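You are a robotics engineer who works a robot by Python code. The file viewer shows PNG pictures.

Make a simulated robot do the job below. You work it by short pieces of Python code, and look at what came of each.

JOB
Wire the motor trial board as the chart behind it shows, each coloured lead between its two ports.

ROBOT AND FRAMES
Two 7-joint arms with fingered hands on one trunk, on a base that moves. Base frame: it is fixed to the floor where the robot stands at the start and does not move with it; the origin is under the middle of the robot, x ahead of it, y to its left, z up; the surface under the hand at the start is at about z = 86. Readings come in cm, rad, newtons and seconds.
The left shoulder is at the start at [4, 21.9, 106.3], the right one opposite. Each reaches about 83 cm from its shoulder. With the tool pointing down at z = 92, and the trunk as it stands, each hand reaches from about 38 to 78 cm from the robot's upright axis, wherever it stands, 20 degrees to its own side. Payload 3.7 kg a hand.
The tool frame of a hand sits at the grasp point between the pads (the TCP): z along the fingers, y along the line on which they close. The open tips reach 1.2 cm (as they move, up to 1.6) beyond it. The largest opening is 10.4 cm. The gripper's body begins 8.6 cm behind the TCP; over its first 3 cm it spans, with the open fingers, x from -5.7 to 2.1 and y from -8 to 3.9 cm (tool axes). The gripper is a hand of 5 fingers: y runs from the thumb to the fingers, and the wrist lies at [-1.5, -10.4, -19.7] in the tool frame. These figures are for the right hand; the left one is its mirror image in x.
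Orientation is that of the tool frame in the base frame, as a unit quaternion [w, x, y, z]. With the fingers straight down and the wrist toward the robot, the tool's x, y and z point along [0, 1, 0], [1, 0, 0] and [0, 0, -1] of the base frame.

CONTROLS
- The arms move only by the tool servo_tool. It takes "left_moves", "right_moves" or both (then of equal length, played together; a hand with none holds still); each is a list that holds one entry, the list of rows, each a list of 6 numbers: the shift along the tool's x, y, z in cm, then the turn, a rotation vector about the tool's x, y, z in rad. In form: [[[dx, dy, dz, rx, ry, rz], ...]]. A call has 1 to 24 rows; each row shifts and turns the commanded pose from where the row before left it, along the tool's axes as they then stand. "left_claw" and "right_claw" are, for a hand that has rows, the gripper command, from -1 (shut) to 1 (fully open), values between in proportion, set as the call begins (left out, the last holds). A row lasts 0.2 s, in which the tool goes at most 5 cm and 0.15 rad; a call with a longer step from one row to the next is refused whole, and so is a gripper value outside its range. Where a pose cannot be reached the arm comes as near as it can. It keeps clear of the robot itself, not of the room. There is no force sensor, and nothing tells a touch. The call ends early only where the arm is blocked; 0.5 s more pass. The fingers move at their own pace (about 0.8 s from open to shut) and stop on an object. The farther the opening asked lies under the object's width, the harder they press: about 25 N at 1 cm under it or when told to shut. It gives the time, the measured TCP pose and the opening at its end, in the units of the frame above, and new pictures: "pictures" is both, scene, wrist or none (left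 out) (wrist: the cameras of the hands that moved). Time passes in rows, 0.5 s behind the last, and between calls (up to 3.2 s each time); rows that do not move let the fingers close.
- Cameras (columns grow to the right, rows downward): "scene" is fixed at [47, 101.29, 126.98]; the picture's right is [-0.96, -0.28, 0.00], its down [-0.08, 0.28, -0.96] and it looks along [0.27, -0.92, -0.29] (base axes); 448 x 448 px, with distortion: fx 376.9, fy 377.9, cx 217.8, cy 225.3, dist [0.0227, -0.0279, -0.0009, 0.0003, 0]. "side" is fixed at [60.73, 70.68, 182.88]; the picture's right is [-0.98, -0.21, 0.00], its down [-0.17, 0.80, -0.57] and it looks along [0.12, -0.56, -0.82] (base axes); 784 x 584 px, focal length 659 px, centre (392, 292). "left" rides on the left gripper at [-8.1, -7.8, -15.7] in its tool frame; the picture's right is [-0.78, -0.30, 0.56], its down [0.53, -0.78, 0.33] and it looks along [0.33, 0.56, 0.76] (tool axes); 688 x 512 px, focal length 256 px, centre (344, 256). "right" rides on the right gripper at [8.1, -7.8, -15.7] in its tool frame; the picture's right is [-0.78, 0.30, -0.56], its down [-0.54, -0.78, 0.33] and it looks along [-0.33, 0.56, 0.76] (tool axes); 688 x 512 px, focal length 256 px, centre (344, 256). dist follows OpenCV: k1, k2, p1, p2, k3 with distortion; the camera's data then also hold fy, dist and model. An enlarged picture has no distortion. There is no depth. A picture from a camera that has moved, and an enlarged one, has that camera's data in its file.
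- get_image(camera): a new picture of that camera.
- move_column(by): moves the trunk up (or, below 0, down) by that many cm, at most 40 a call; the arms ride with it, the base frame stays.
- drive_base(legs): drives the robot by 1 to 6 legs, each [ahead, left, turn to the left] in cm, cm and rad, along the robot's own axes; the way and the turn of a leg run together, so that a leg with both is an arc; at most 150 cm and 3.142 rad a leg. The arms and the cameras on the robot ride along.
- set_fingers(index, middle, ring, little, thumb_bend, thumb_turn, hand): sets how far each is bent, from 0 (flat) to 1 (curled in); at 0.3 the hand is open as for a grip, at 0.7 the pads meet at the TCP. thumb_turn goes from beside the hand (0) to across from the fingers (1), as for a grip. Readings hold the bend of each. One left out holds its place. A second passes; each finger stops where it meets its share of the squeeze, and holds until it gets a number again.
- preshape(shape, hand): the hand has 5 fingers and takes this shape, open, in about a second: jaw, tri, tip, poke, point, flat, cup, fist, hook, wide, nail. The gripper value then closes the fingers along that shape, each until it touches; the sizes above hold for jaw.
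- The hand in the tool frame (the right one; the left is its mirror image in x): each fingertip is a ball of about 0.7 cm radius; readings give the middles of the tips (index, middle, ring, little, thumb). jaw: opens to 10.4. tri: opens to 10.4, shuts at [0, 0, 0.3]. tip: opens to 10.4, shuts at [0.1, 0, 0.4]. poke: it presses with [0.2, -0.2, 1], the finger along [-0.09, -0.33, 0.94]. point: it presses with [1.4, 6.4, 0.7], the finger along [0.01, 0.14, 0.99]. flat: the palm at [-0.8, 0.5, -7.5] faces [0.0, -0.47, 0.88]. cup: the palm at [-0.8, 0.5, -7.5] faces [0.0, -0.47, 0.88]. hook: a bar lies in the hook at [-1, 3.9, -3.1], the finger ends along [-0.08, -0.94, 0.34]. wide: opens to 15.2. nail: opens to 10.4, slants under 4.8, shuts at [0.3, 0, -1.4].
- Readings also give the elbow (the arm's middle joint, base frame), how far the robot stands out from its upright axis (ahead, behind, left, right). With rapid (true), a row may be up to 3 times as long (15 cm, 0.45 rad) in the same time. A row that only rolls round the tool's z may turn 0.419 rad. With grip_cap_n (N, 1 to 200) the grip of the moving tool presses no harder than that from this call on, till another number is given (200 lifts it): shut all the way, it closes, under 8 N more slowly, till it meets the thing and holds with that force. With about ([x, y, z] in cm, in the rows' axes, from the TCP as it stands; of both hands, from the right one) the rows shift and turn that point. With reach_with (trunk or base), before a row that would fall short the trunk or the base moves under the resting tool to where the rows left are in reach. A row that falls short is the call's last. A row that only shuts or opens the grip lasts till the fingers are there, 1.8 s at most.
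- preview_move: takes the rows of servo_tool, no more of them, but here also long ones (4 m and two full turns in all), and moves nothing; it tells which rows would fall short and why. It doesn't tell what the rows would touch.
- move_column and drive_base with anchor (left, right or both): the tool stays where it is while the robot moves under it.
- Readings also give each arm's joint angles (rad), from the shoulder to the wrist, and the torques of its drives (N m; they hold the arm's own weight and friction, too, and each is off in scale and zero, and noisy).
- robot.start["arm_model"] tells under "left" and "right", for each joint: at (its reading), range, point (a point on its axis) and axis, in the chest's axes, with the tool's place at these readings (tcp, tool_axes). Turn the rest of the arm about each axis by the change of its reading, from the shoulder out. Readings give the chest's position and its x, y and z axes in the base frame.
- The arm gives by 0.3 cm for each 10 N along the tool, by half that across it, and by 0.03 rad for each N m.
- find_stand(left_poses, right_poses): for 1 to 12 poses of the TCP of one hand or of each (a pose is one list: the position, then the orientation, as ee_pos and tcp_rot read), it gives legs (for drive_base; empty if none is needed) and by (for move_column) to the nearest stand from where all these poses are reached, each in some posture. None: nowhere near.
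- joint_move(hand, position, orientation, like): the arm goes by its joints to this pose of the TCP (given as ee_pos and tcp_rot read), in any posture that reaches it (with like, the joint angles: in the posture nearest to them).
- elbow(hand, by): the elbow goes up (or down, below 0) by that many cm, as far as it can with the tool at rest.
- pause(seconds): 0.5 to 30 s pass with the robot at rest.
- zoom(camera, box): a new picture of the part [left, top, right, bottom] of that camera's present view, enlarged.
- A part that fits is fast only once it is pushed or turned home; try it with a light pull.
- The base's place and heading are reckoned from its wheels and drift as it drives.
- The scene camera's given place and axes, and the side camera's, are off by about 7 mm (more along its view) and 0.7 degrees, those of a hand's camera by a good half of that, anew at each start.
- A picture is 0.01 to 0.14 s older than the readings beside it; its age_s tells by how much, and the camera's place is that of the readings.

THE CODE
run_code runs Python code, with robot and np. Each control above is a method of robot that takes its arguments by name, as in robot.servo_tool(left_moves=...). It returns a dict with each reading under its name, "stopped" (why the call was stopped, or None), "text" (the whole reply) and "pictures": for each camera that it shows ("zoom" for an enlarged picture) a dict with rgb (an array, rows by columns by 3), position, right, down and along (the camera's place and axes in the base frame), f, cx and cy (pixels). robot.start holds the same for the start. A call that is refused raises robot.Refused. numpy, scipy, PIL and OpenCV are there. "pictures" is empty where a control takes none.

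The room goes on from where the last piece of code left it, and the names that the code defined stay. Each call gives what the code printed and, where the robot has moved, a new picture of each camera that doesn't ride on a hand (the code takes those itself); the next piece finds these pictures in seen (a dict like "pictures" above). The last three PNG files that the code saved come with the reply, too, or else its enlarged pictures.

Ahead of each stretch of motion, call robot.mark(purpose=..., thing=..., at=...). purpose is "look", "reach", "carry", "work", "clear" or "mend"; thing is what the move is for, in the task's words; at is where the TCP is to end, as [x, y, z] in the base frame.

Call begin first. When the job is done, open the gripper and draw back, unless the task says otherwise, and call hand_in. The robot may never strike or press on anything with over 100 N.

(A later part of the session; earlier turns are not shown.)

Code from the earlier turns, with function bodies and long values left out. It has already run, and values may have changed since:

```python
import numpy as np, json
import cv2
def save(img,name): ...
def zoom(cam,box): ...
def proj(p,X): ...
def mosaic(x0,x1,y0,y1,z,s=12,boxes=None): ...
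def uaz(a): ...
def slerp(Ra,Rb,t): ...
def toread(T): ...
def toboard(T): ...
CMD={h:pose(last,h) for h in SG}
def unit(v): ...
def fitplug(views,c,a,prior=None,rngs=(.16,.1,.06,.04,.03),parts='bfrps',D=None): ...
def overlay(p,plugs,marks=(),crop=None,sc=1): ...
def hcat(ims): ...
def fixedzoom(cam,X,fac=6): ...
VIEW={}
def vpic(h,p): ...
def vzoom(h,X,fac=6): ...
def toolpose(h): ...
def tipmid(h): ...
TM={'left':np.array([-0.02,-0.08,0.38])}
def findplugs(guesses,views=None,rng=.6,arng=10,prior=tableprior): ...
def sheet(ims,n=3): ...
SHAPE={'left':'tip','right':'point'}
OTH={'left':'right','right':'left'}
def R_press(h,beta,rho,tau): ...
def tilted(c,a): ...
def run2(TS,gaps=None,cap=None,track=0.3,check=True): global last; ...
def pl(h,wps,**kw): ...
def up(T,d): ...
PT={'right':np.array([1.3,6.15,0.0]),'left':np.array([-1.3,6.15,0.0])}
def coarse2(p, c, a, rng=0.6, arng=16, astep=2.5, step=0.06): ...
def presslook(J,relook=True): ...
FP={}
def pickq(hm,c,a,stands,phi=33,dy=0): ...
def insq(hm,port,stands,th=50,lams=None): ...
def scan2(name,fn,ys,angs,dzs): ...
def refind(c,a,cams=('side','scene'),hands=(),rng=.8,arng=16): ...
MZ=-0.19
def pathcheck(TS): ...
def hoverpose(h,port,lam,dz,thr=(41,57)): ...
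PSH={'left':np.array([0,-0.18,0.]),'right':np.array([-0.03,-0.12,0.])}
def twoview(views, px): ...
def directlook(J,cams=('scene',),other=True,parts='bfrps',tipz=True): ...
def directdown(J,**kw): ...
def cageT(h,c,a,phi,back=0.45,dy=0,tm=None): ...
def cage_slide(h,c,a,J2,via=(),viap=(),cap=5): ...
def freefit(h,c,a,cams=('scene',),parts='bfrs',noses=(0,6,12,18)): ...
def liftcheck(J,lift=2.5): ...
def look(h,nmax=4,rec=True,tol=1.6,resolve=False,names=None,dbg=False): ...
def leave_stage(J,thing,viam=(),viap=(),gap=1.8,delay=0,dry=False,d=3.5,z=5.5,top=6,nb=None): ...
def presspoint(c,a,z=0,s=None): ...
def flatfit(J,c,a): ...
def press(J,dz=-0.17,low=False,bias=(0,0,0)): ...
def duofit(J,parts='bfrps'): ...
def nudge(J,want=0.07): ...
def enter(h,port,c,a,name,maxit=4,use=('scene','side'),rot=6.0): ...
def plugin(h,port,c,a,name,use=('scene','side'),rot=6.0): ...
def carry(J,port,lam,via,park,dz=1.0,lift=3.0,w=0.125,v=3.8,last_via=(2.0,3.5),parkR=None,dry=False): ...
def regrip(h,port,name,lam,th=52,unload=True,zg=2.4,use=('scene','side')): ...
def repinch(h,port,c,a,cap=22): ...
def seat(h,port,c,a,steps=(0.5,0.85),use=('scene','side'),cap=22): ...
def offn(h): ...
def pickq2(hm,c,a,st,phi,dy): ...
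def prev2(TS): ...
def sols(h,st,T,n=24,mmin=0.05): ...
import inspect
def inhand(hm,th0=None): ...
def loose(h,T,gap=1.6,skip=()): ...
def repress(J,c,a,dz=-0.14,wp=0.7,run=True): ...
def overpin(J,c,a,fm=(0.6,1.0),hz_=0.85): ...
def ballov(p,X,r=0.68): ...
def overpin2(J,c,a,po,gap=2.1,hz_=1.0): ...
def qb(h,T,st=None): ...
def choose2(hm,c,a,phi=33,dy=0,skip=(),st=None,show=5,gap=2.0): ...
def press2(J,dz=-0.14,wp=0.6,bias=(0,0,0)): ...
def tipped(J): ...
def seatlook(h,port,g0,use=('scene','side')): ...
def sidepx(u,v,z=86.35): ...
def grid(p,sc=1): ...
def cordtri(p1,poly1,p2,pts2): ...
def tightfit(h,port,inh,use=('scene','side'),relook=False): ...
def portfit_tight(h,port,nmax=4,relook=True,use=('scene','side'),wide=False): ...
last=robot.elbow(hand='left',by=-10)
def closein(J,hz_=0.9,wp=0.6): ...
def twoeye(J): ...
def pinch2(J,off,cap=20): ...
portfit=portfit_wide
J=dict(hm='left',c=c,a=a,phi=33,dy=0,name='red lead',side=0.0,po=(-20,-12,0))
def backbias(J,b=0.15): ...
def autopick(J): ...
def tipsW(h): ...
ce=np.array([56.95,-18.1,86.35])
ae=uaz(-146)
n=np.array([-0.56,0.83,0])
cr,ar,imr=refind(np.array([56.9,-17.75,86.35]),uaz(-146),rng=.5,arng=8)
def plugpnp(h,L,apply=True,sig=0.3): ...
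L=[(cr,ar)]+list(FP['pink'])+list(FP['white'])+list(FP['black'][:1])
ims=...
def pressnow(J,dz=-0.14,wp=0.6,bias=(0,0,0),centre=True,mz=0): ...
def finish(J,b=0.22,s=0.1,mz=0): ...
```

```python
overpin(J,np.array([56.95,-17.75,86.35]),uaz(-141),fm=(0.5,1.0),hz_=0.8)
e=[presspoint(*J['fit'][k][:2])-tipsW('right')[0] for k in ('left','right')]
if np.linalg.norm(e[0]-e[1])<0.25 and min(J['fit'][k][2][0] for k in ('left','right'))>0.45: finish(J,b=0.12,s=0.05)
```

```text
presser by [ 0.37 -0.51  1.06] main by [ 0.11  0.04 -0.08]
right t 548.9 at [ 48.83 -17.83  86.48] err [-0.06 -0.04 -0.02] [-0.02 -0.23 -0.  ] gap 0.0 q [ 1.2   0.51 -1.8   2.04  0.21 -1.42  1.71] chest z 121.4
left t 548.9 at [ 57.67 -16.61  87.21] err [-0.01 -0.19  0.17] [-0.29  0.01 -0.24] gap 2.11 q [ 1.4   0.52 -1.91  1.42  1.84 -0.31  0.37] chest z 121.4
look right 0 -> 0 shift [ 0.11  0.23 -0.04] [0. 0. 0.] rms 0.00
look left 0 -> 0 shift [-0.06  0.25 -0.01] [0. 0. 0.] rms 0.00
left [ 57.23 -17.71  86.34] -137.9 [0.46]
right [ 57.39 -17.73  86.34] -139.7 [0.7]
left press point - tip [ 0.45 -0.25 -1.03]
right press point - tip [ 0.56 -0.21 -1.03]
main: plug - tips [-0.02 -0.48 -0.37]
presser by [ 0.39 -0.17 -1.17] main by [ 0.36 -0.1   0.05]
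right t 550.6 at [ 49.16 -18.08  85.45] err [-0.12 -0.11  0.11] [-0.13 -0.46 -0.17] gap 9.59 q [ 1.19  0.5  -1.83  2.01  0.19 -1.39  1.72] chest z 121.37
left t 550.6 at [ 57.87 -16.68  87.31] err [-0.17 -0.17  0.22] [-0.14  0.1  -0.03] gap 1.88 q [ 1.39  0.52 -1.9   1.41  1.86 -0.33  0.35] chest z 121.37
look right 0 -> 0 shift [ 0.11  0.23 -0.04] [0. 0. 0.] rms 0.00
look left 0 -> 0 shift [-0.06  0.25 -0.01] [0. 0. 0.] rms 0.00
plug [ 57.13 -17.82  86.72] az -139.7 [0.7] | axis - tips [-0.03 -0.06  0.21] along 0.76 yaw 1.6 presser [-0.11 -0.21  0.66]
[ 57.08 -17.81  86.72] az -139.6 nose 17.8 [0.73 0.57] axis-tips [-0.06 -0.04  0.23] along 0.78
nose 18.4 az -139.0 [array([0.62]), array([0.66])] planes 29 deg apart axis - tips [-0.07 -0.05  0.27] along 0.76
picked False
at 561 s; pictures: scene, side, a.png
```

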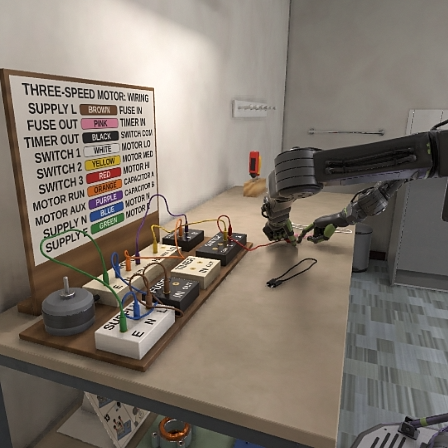

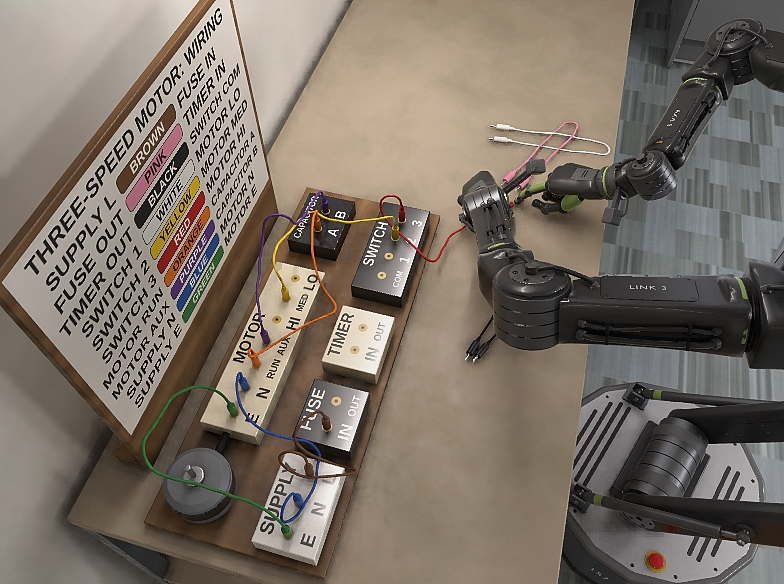

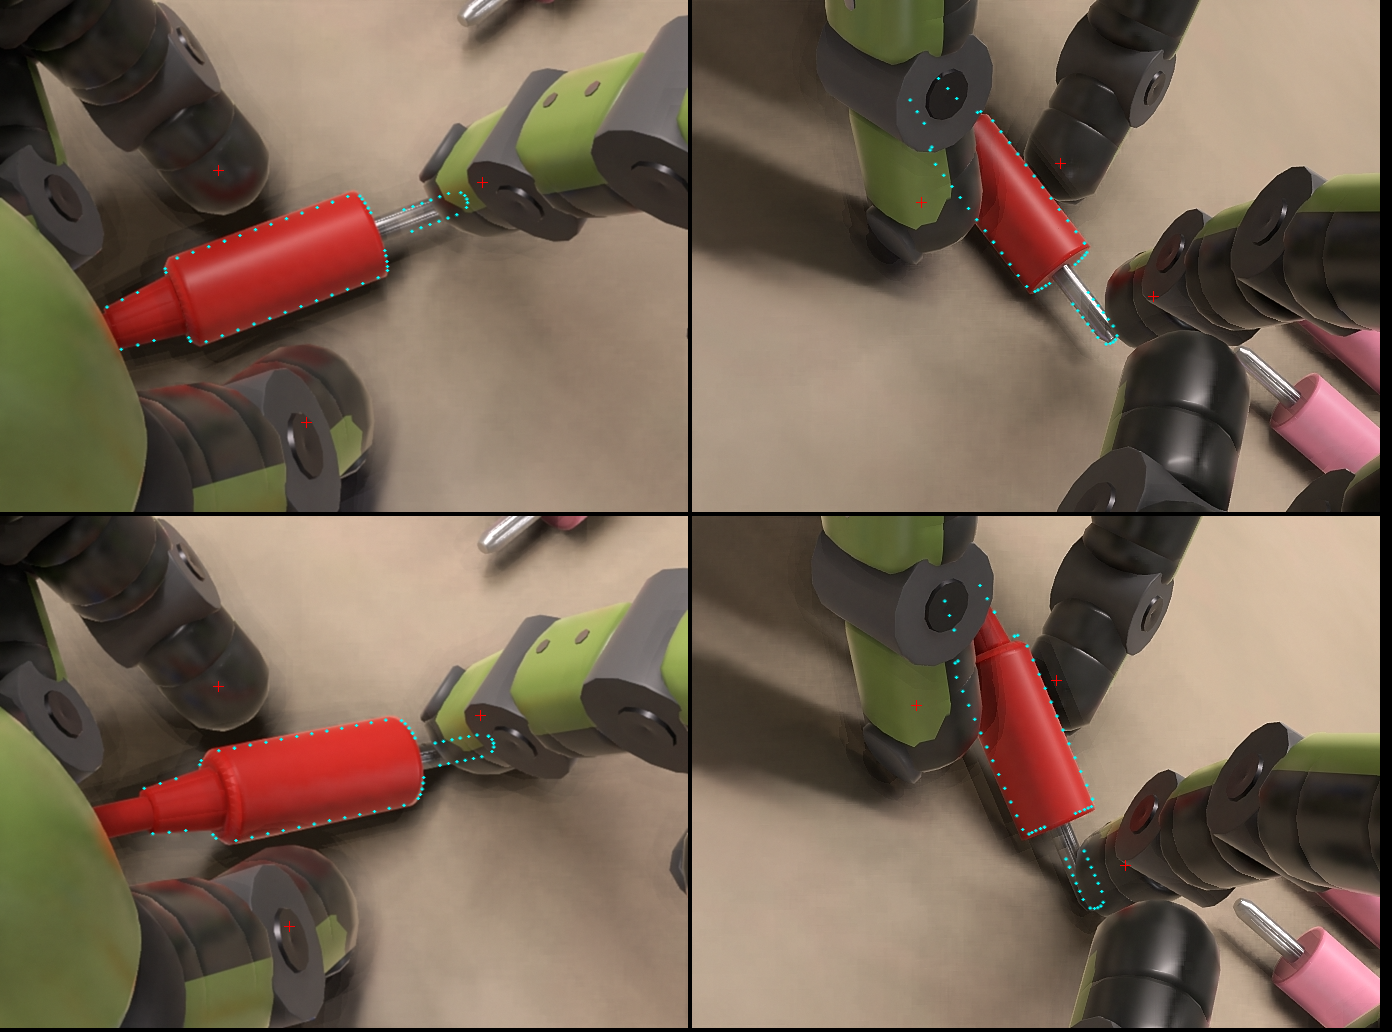

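```python
def offTM(J):
    hm=J['hm'];c,a=J['tilt'];T=toolpose(hm);d=c-(T[0]+T[1]@(0.6*TM[hm]+0.4*tipmid(hm)));J['off']=d-(d@a)*a;J['along']=d@a;print('off',J['off'],'along %.2f'%J['along'],tipmid(hm));return J['off']
off=offTM(J)
if off[2]>0.14:
    run2({'left':[toread(up(toboard(CMD['left']),off[2]-0.05+0.12))]},track=0,check=False);presslook(J);off=offTM(J)
if -0.03<off[2]<0.145 and pinch2(J,off):
    ok,im=liftcheck(J);print(ok);save(im,'a.png')
```

```text
off [-0.   -0.09  0.19] along 0.75 [ 0.02 -0.02  0.33]
left t 561.4 at [ 58.04 -16.62  87.3 ] err [ 0.   -0.11 -0.06] [-0.19  0.04 -0.27] gap 1.81 q [ 1.39  0.52 -1.9   1.41  1.85 -0.33  0.35] chest z 121.37
look right 0 -> 0 shift [ 0.11  0.23 -0.04] [0. 0. 0.] rms 0.00
look left 0 -> 0 shift [-0.06  0.25 -0.01] [0. 0. 0.] rms 0.00
plug [ 57.3  -17.81  86.72] az -138.7 [0.66] | axis - tips [ 0.14 -0.17  0.03] along 0.66 yaw 2.6 presser [-0.28 -0.18  0.49]
off [ 0.16 -0.17 -0.03] along 0.66 [ 0.07 -0.06  0.41]
at 561 s; pictures: scene, side, a.png
```

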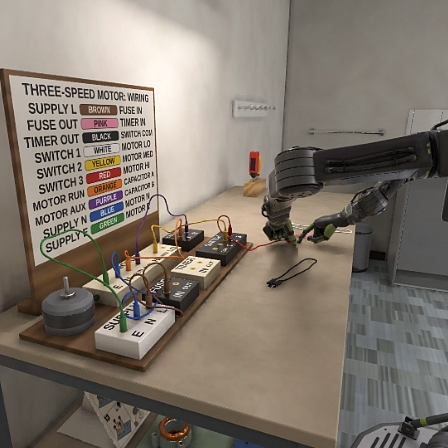

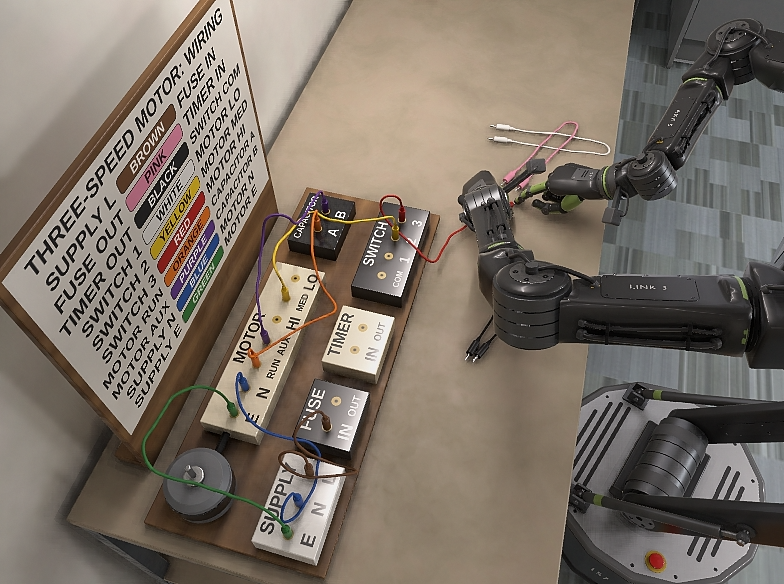

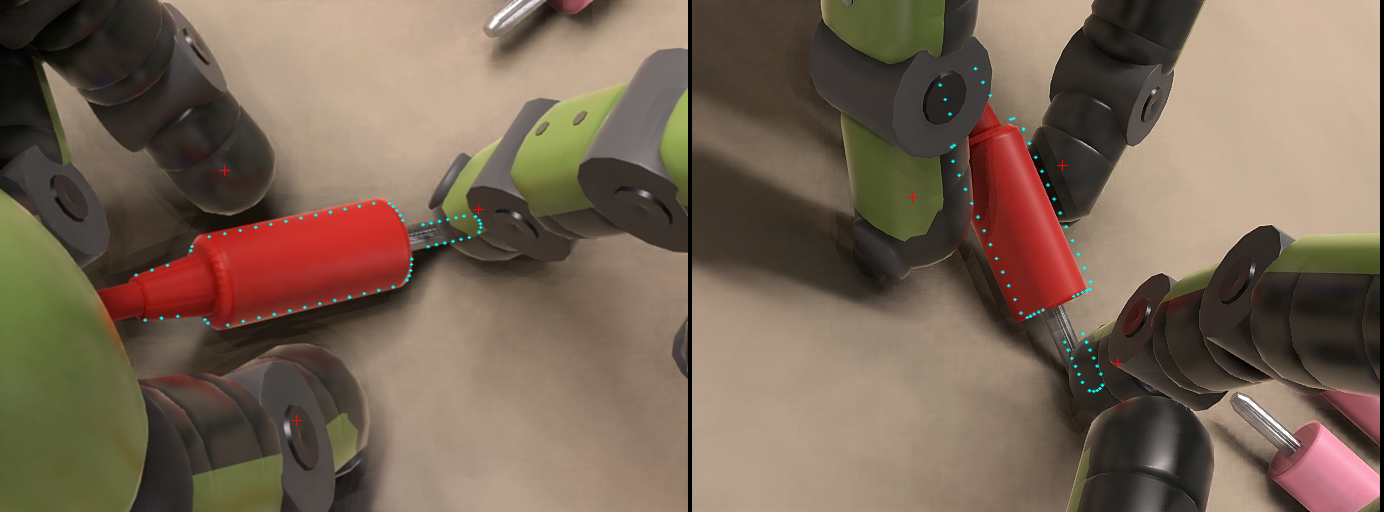

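```python
if pinch2(J,off*0):
    ok,im=liftcheck(J);print(ok);save(im,'a.png')
```

```text
left t 562.9 at [ 58.09 -16.55  87.27] err [ 0.05 -0.04 -0.09] [-0.28  0.05 -0.1 ] gap 0.19 q [ 1.39  0.52 -1.9   1.41  1.85 -0.32  0.35] chest z 121.37
tips [-0.14  1.01  0.47] [-0.01 -0.96  0.43] apart 1.97
left t 564.0 at [ 58.08 -16.58  89.77] err [ 0.04 -0.07 -0.09] [-0.16  0.06 -0.17] gap 0.15 q [ 1.45  0.54 -1.9   1.46  1.83 -0.35  0.42] chest z 121.37
right t 564.0 at [ 47.17 -17.54  89.22] err [-0.08 -0.3  -0.12] [-0.19 -0.2   0.07] gap 0.01 q [ 1.23  0.53 -1.78  2.15  0.24 -1.51  1.7 ] chest z 121.37
tips [-0.14  1.01  0.47] [ 0.14 -0.99  0.32] apart 2.03
in hand [-0.45  0.23  0.85] [-0.63 -0.07  0.78] th 51 along 0.62 [0.61]
True
at 564 s; pictures: scene, side, a.png
```

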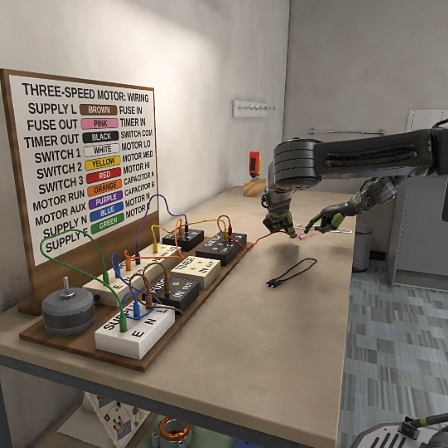

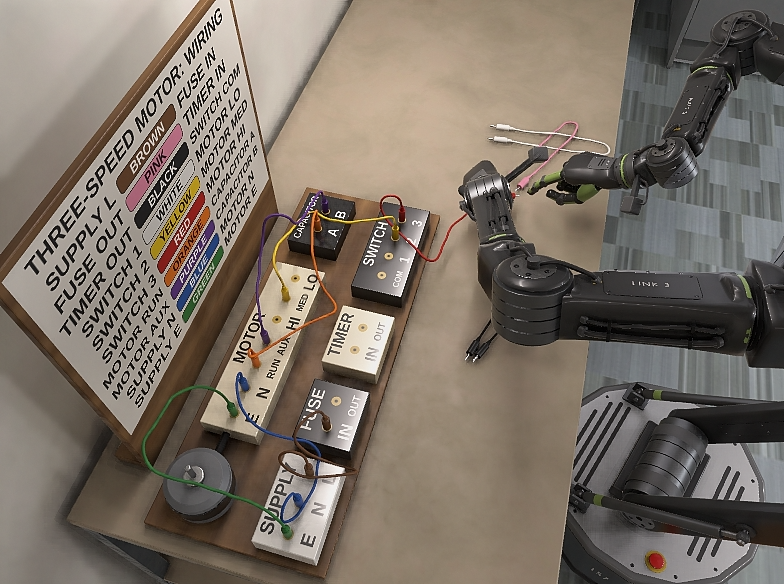

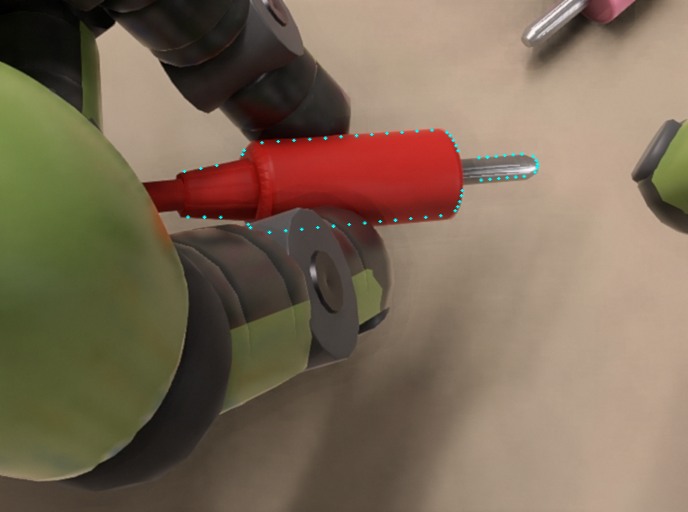

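```python
PSH['left']=np.array([0.1,0.05,0.06])
viaR=[((60,-14,104),0.15),((66,-8,117),0.4),((77,4,116),0.7),((86,14,105),0.95)]
for lam in (186,192,198):
    carry(J,'M_HI',lam,via=viaR,park=[-2,-14,8],dry=True)
```

```text
clear at seat [(0.85, 'iDIP', 'plug M_MED'), (0.94, 'iDIP', 'plug M_MED'), (1.11, 'ttip', 'M_LO')] q 0.36
rows 22
  hands apart min [9.8 4.1] at [0 0] room {'left': ((1.25, 'iDIP', 'plug M_MED'), 21), 'right': ((6.23, 'mDIP', 'table'), 0)}
not run
clear at seat [(0.73, 'iDIP', 'plug M_MED'), (0.81, 'iDIP', 'plug M_MED'), (1.11, 'ttip', 'M_LO')] q 0.47
rows 22
  hands apart min [9.8 4.1] at [0 0] room {'left': ((1.14, 'iDIP', 'plug M_MED'), 21), 'right': ((6.23, 'mDIP', 'table'), 0)}
not run
clear at seat [(0.66, 'iDIP', 'plug M_MED'), (0.73, 'iDIP', 'plug M_MED'), (0.99, 'iPIP', 'plug M_MED')] q 0.56
rows 22
  hands apart min [9.8 4.1] at [0 0] room {'left': ((1.07, 'iDIP', 'plug M_MED'), 21), 'right': ((6.23, 'mDIP', 'table'), 0)}
not run
at 564 s; pictures: scene, side
```

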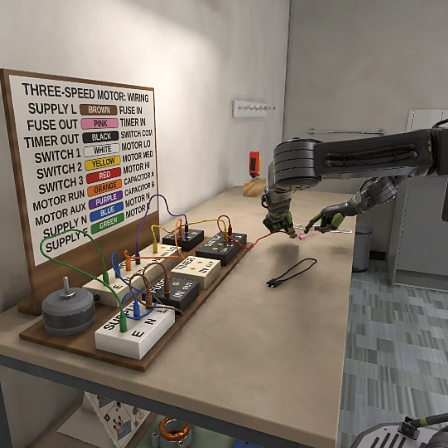

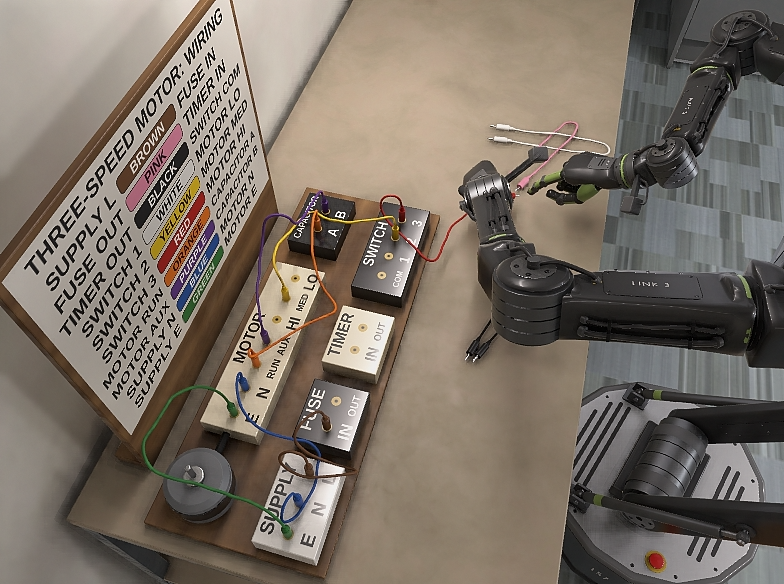

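```python
h='left';lam=188;C=toboard(CMD[h]);H=hoverpose(h,'M_HI',lam,1.0)
W=[(C[0]+[0,0,3],slerp(C[1],H[1],0.03))]+[(np.array(p,float),slerp(C[1],H[1],f)) for p,f in (((60,-14,105),0.12),((66,-9,119),0.3),((77,2,119),0.55))]
Cp=toboard(CMD['right']);TS={h:pl(h,W,w=0.125,v=3.8),'right':pl('right',[(Cp[0]+[-2,-14,8],R_press('right',20,-12,0))])};d,e=pathcheck(TS)
robot.mark(purpose='carry',thing='red lead to MOTOR HI',at=H[0].tolist())
if d[0]>1.5 and run2(TS):
    im=inhand('left')
    save(hcat([zoom('side',[230,100,480,340])['rgb'],zoom('scene',[120,120,290,290])['rgb'],im]),'a.png')
```

```text
hands apart min [9.7 3.5] at [0 0] room {'left': ((6.13, 'iDIP', 'table'), 0), 'right': ((6.08, 'mDIP', 'table'), 0)}
left t 567.3 at [ 77.     3.08 119.01] err [-0.07  0.1  -0.15] [-0.28 -0.03  0.11] gap 0.09 q [ 1.98  0.81 -1.72  1.21  1.97 -1.04 -0.41] chest z 121.24
right t 567.3 at [ 45.3  -31.44  97.39] err [-0.05 -0.19  0.05] [-0.1  -0.21 -0.1 ] gap 0.01 q [ 1.84  1.12 -2.13  2.04  1.28 -0.39  0.31] chest z 121.24
in hand [-0.4   0.16  0.72] [-0.65 -0.08  0.76] th 50 along 0.50 off [-0.11  0.14 -0.08] [0.62]
at 568 s; pictures: scene, side, a.png
```

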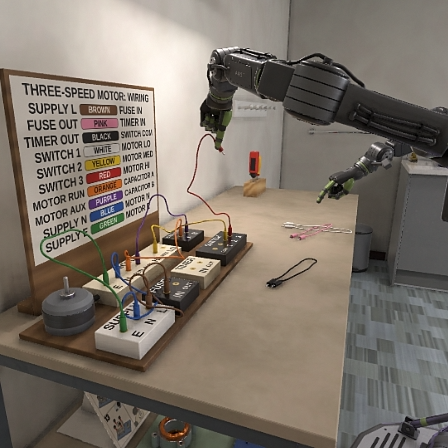

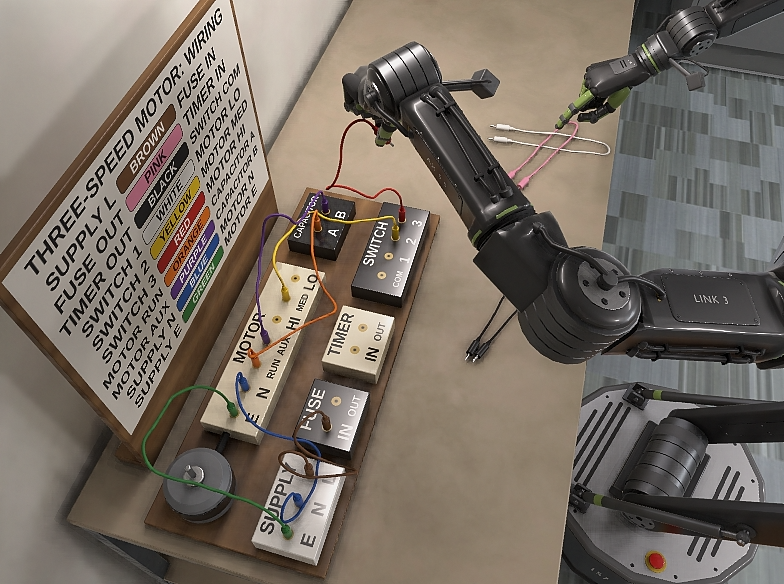

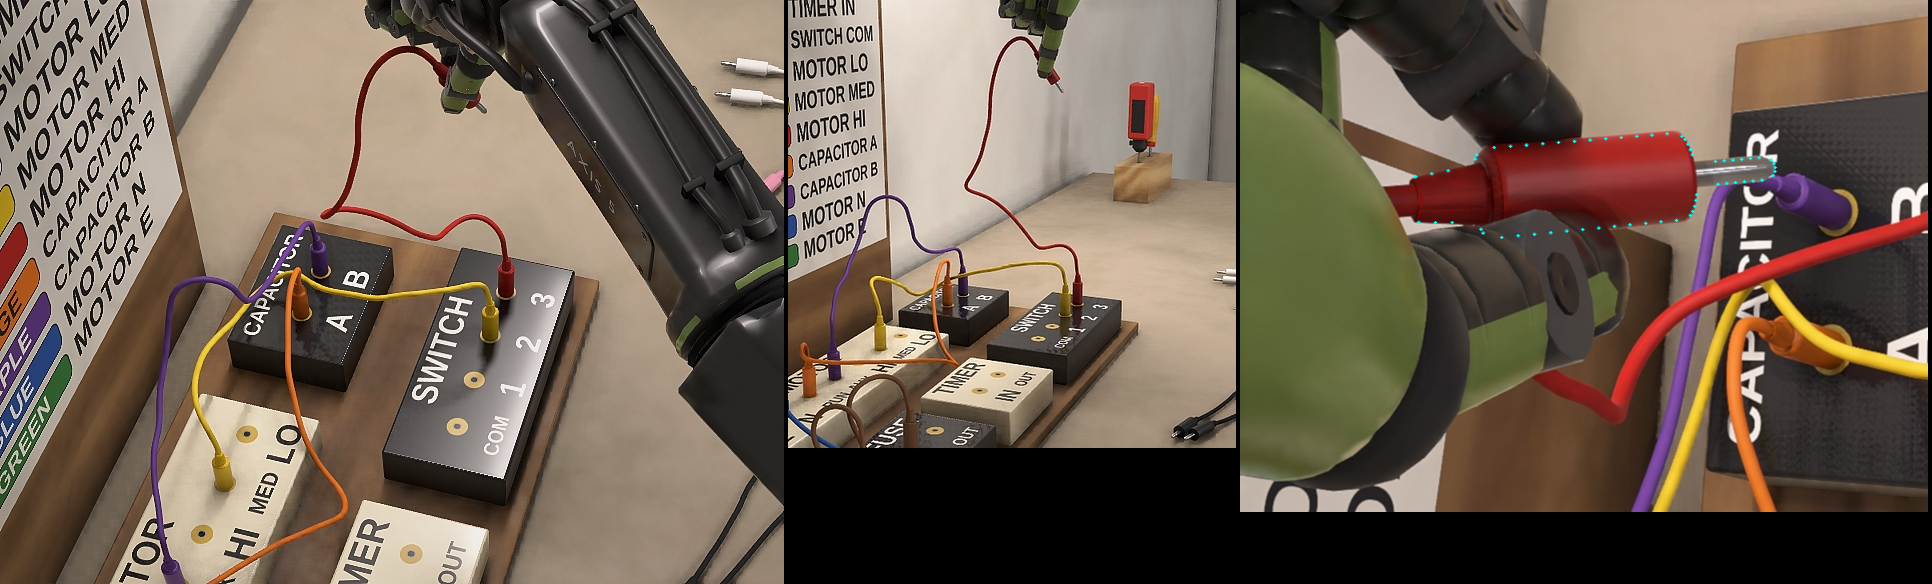

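```python
if carry(J,'M_HI',188,via=[((85,13,108),0.75)],park=None,lift=0):
    c,a,im=portfit('left','M_HI');print(offn('left'))
    save(sheet([im,hcat([zoom('side',[210,140,460,380])['rgb'],zoom('scene',[100,150,270,320])['rgb']])],1),'a.png')
```

```text
clear at seat [(0.77, 'iDIP', 'plug M_MED'), (0.9, 'iDIP', 'plug M_MED'), (0.97, 'ttip', 'M_LO')] q 0.44
rows 10
  hands apart min [46.4 43.6] at [0 0] room {'left': ((1.14, 'iDIP', 'plug M_MED'), 9)}
left t 570.2 at [90.92 18.79 95.01] err [-0.02 -0.24  0.05] [-0.06  0.02 -0.1 ] gap 0.26 q [ 1.29  0.92 -1.47  0.87  2.19 -0.53 -1.72] chest z 121.49
tips [-0.08  1.11  0.52] [ 0.28 -1.05  0.23] apart 2.21
look left 4 -> 4 shift [ 0.22 -0.07 -0.06] [ 0.11 -0.07 -0.11] rms 1.15
in hand [-0.3   0.1   0.69] [-0.61 -0.18  0.77] th 52 off [-0.11  0.16 -0.05] along 0.47 [0.79 0.7  0.52] 
 tip-port [ 0.07 -0.1   0.92] axis [ 0.02  0.11 -0.99]
-0.11666555287485282
at 570 s; pictures: scene, side, a.png
```

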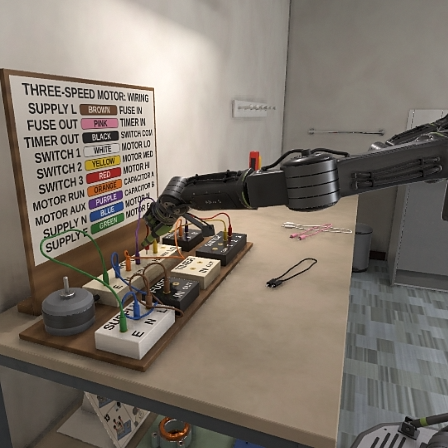

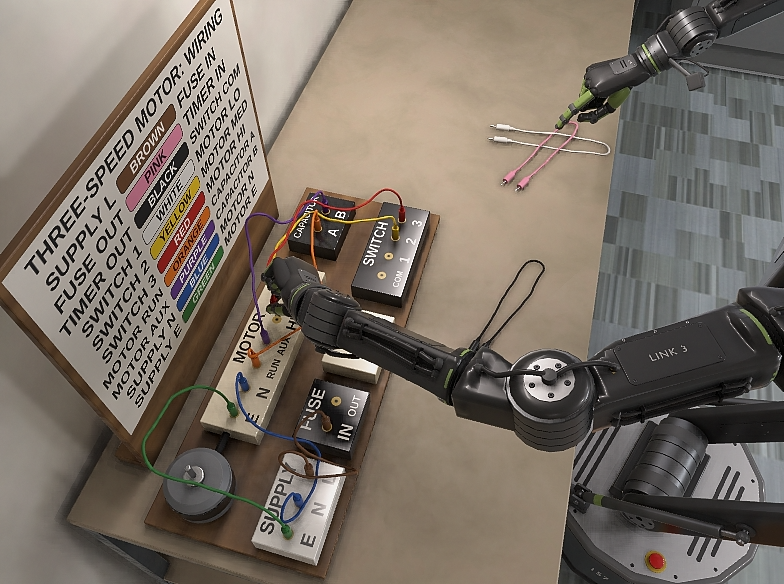

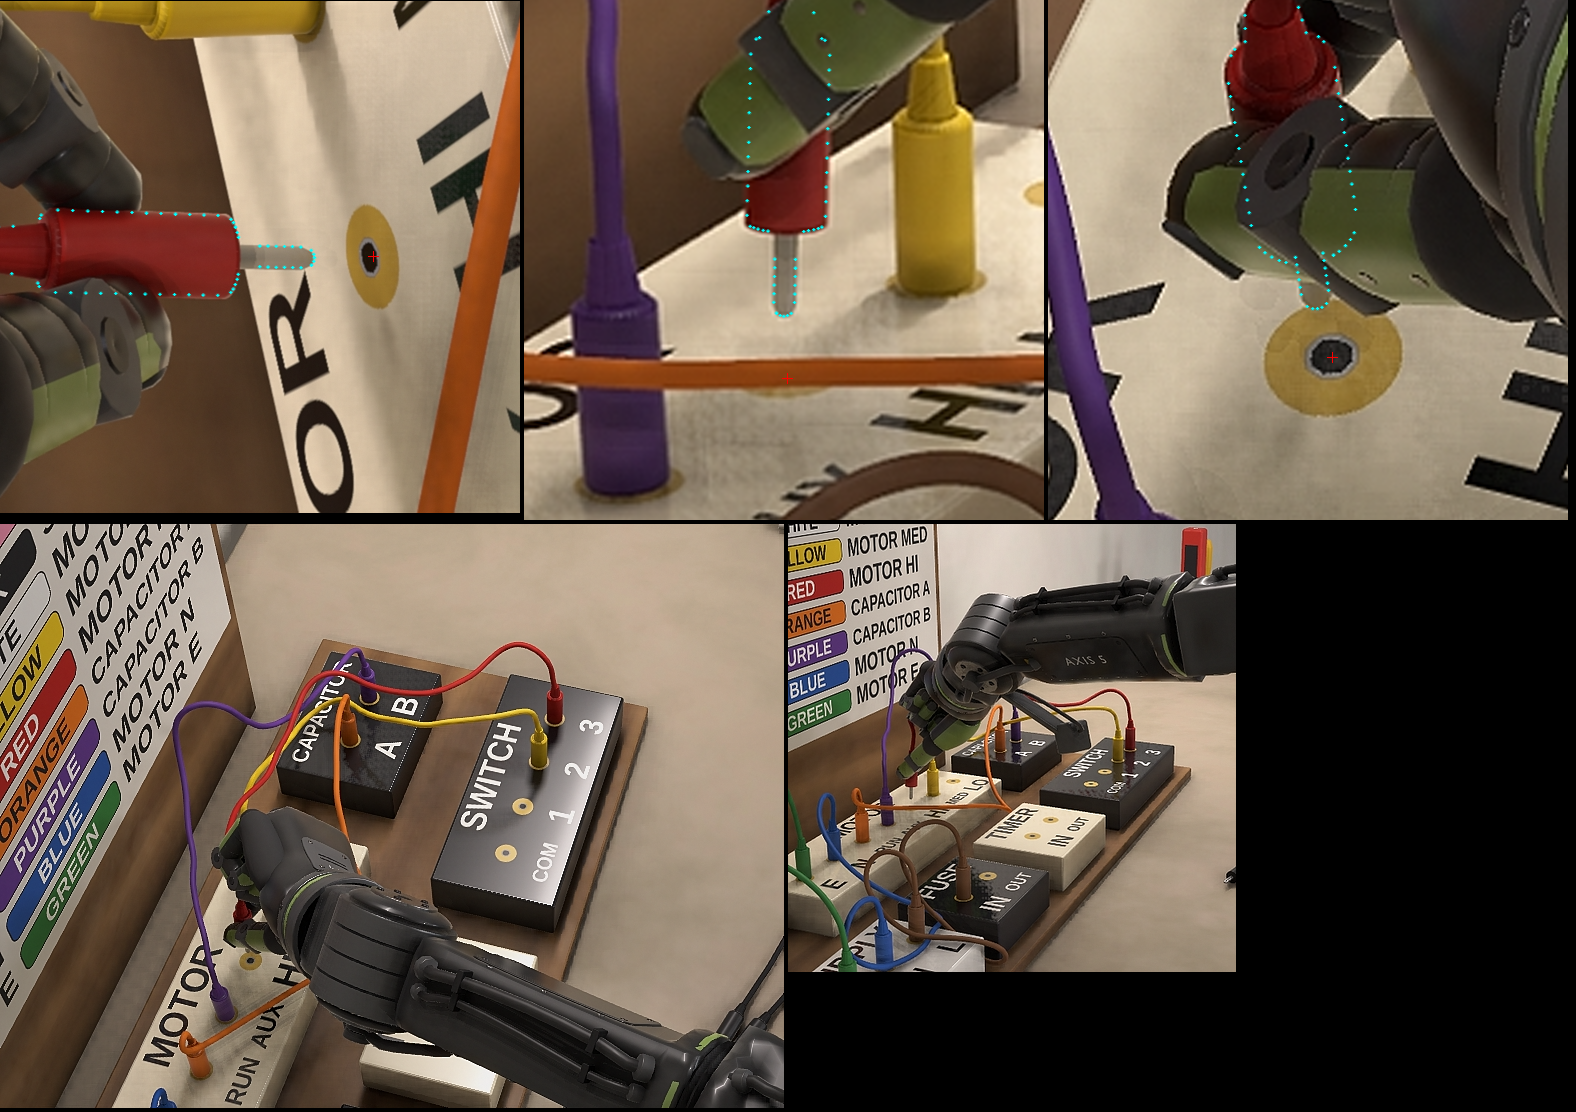

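```python
ok,c,a=plugin('left','M_HI',c,a,'red lead')
```

```text
left t 571.1 at [91.11 19.3  94.34] err [ 0.2  -0.07 -0.02] [-0.23  0.19  0.04] gap 0.26 q [ 1.22  0.91 -1.34  0.8   2.31 -0.59 -1.84] chest z 121.49
look left 2 -> 3 shift [ 0.16  0.06 -0.1 ] [-0.12  0.23 -0.08] rms 0.71
in hand [-0.29  0.1   0.69] [-0.61 -0.18  0.77] th 51 off [-0.1   0.16 -0.05] along 0.47 [0.77 0.66 0.25] 
 tip-port [0.07 0.14 0.26] axis [-0.    0.02 -1.  ]
left t 571.5 at [90.91 19.3  94.25] err [ 0.06  0.05 -0.05] [-0.18  0.04 -0.05] gap 0.26 q [ 1.21  0.91 -1.34  0.81  2.3  -0.58 -1.84] chest z 121.49
look left 2 -> 3 shift [ 0.18 -0.03 -0.01] [-0.06  0.18 -0.13] rms 0.54
in hand [-0.3   0.1   0.69] [-0.62 -0.19  0.76] th 51 off [-0.11  0.16 -0.05] along 0.47 [0.87 0.66 0.28] 
 tip-port [0.   0.06 0.23] axis [-0.01  0.02 -1.  ]
left t 572.5 at [91.05 19.19 93.71] err [ 0.2  -0.03  0.09] [-0.18  0.04 -0.05] gap 0.26 q [ 1.2   0.9  -1.33  0.78  2.31 -0.58 -1.86] chest z 121.49
look left 2 -> 3 shift [ 0.08 -0.01 -0.2 ] [-0.09  0.18 -0.17] rms 0.78
in hand [-0.28  0.07  0.65] [-0.63 -0.22  0.74] th 49 off [-0.14  0.1  -0.09] along 0.47 [0.75 0.59 0.26] 
 tip-port [-0.07  0.06 -0.32] axis [-0.04  0.05 -1.  ]
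left t 573.4 at [90.86 19.29 92.81] err [ 0.09 -0.16  0.77] [-0.49 -0.32  0.22] gap 0.14 q [ 1.16  0.89 -1.29  0.76  2.33 -0.58 -1.91] chest z 121.46
look left 2 -> 3 shift [ 0.12 -0.01  0.08] [-0.14  0.08 -0.14] rms 0.61
  gap 0.43 top leans [ 1.  -2.5] [0.86 0.61 0.3 ] off [-0.17 -0.13 -0.  ] along 0.30 read-cmd [ 0.09 -0.16  0.77] fgap 0.14 | others [(np.float64(0.42), np.float64(0.86)), (np.float64(-0.04), np.float64(0.43)), (np.float64(0.15), np.float64(0.52)), (np.float64(0.42), np.float64(0.84)), (np.float64(0.42), np.float64(0.84)), (np.float64(0.43), np.float64(0.86)), (np.float64(0.58), np.float64(0.41))]
left t 574.1 at [90.89 19.25 92.21] err [ 0.19 -0.41  1.02] [-0.69 -0.45  0.15] gap 0.12 q [ 1.14  0.88 -1.26  0.74  2.34 -0.59 -1.94] chest z 121.36
look left 2 -> 3 shift [0.15 0.05 0.11] [-0.12  0.13 -0.14] rms 0.63
  gap 0.01 top leans [ 0.3 -2.4] [0.82 0.57 0.25] off [-0.13 -0.16 -0.01] along 0.23 read-cmd [ 0.19 -0.41  1.02] fgap 0.12 | others [(np.float64(0.01), np.float64(0.8)), (np.float64(0.01), np.float64(0.82)), (np.float64(0.01), np.float64(0.77)), (np.float64(0.42), np.float64(0.3)), (np.float64(0.42), np.float64(0.34)), (np.float64(0.43), np.float64(0.3)), (np.float64(0.75), np.float64(0.27))]
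  force [ 1.02 -2.58 15.03]
left t 575.0 at [90.79 19.05 92.49] err [ 0.1  -0.23 -0.25] [-0.09  0.3  -0.04] gap 0.07 q [ 1.16  0.89 -1.29  0.78  2.3  -0.58 -1.88] chest z 121.51
look left 2 -> 3 shift [ 0.2  -0.01 -0.  ] [-0.02  0.18 -0.09] rms 0.45
  gap 0.02 top leans [ 0.3 -2.5] [0.8  0.57 0.27] off [-0.12 -0.15 -0.01] along 0.30 read-cmd [ 0.1  -0.23 -0.25] fgap 0.07 | others [(np.float64(0.01), np.float64(0.8)), (np.float64(0.01), np.float64(0.73)), (np.float64(0.02), np.float64(0.8)), (np.float64(0.4), np.float64(0.36)), (np.float64(0.44), np.float64(0.36)), (np.float64(0.45), np.float64(0.32)), (np.float64(0.8), np.float64(0.34))]
entered True gap 0.02 ['CAP_B', 'M_AUX', 'M_RUN', 'CAP_A', 'SUP_E', 'M_E', 'SW_2', 'M_MED', 'SUP_N', 'M_N', 'FUSE_IN', 'SUP_L', 'SW_3', 'M_HI']
at 575 s; pictures: scene, side, a.png
```

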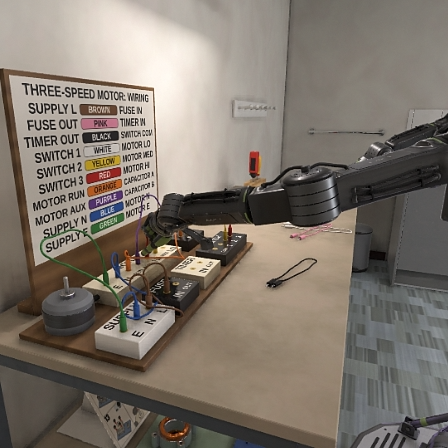

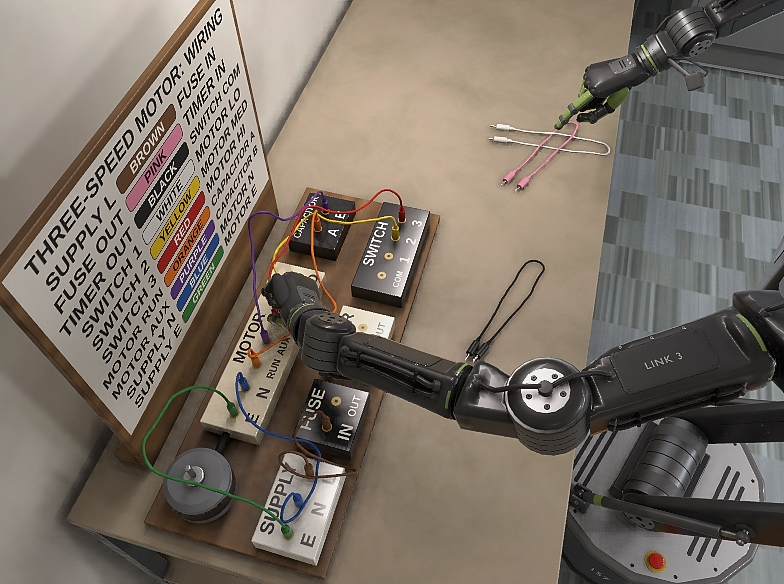

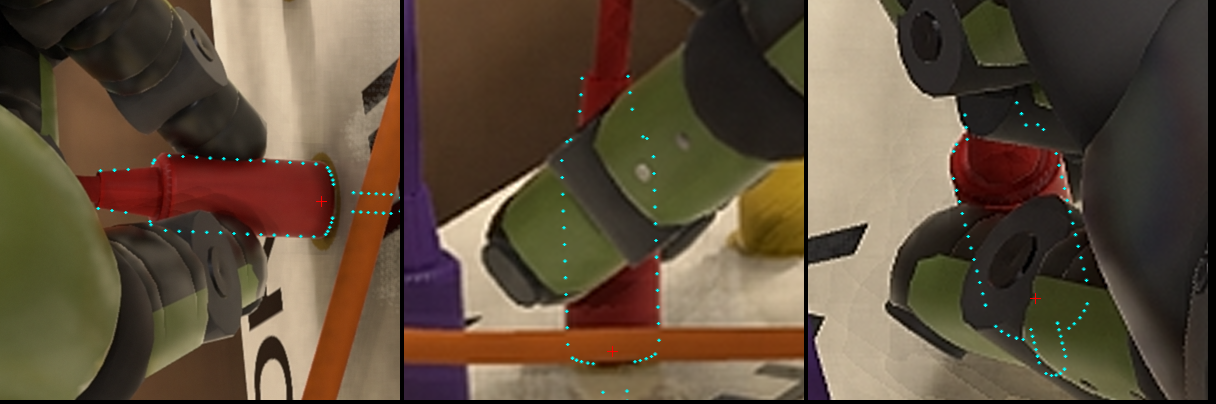

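```python
X=np.array([49,-38,86.1]);a1=fixedzoom('side',X)['rgb'];a2=fixedzoom('scene',X)['rgb']
r=robot.get_image(camera='right')['pictures']['right']['rgb']
save(sheet([a1,a2,r,mosaic(36,70,-50,-15,86.2,16)],2),'a.png')
angs=[0,5,10,15,20,25,30]
for p in ('TIM_IN','TIM_OUT','SW_COM','FUSE_OUT'):
    scan2('R '+p,lambda S:insq('right',p,S),[4.5],angs,[15,8])
scan2('L FUSE_OUT',lambda S:insq('left','FUSE_OUT',S,lams=(185,195,205)),[4.5],angs,[15,8])
scan2('L TIM_OUT',lambda S:insq('left','TIM_OUT',S,lams=(185,195,205)),[4.5],angs,[15,8])
scan2('L pick2',lambda S:pickq('left',np.array([63,6,86.35]),uaz(-125),S),[4.5],angs,[15,8])
scan2('R black',lambda S:pickq('right',*FP['black'][0],S),[4.5],angs,[15,8])
```

```text
R TIM_IN  angs [0, 5, 10, 15, 20, 25, 30]
   dz=15  y=4 1346799
   dz=8   y=4 1356799
R TIM_OUT  angs [0, 5, 10, 15, 20, 25, 30]
   dz=15  y=4 3467999
   dz=8   y=4 3567999
R SW_COM  angs [0, 5, 10, 15, 20, 25, 30]
   dz=15  y=4 6899987
   dz=8   y=4 7899877
R FUSE_OUT  angs [0, 5, 10, 15, 20, 25, 30]
   dz=15  y=4 ...1357
   dz=8   y=4 ...2467
L FUSE_OUT  angs [0, 5, 10, 15, 20, 25, 30]
   dz=15  y=4 97653..
   dz=8   y=4 987641.
L TIM_OUT  angs [0, 5, 10, 15, 20, 25, 30]
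   dz=15  y=4 986531.
   dz=8   y=4 987542.
L pick2  angs [0, 5, 10, 15, 20, 25, 30]
   dz=15  y=4 76543..
   dz=8   y=4 654542.
R black  angs [0, 5, 10, 15, 20, 25, 30]
   dz=15  y=4 6655543
   dz=8   y=4 6654432
at 575 s; pictures: a.png
```

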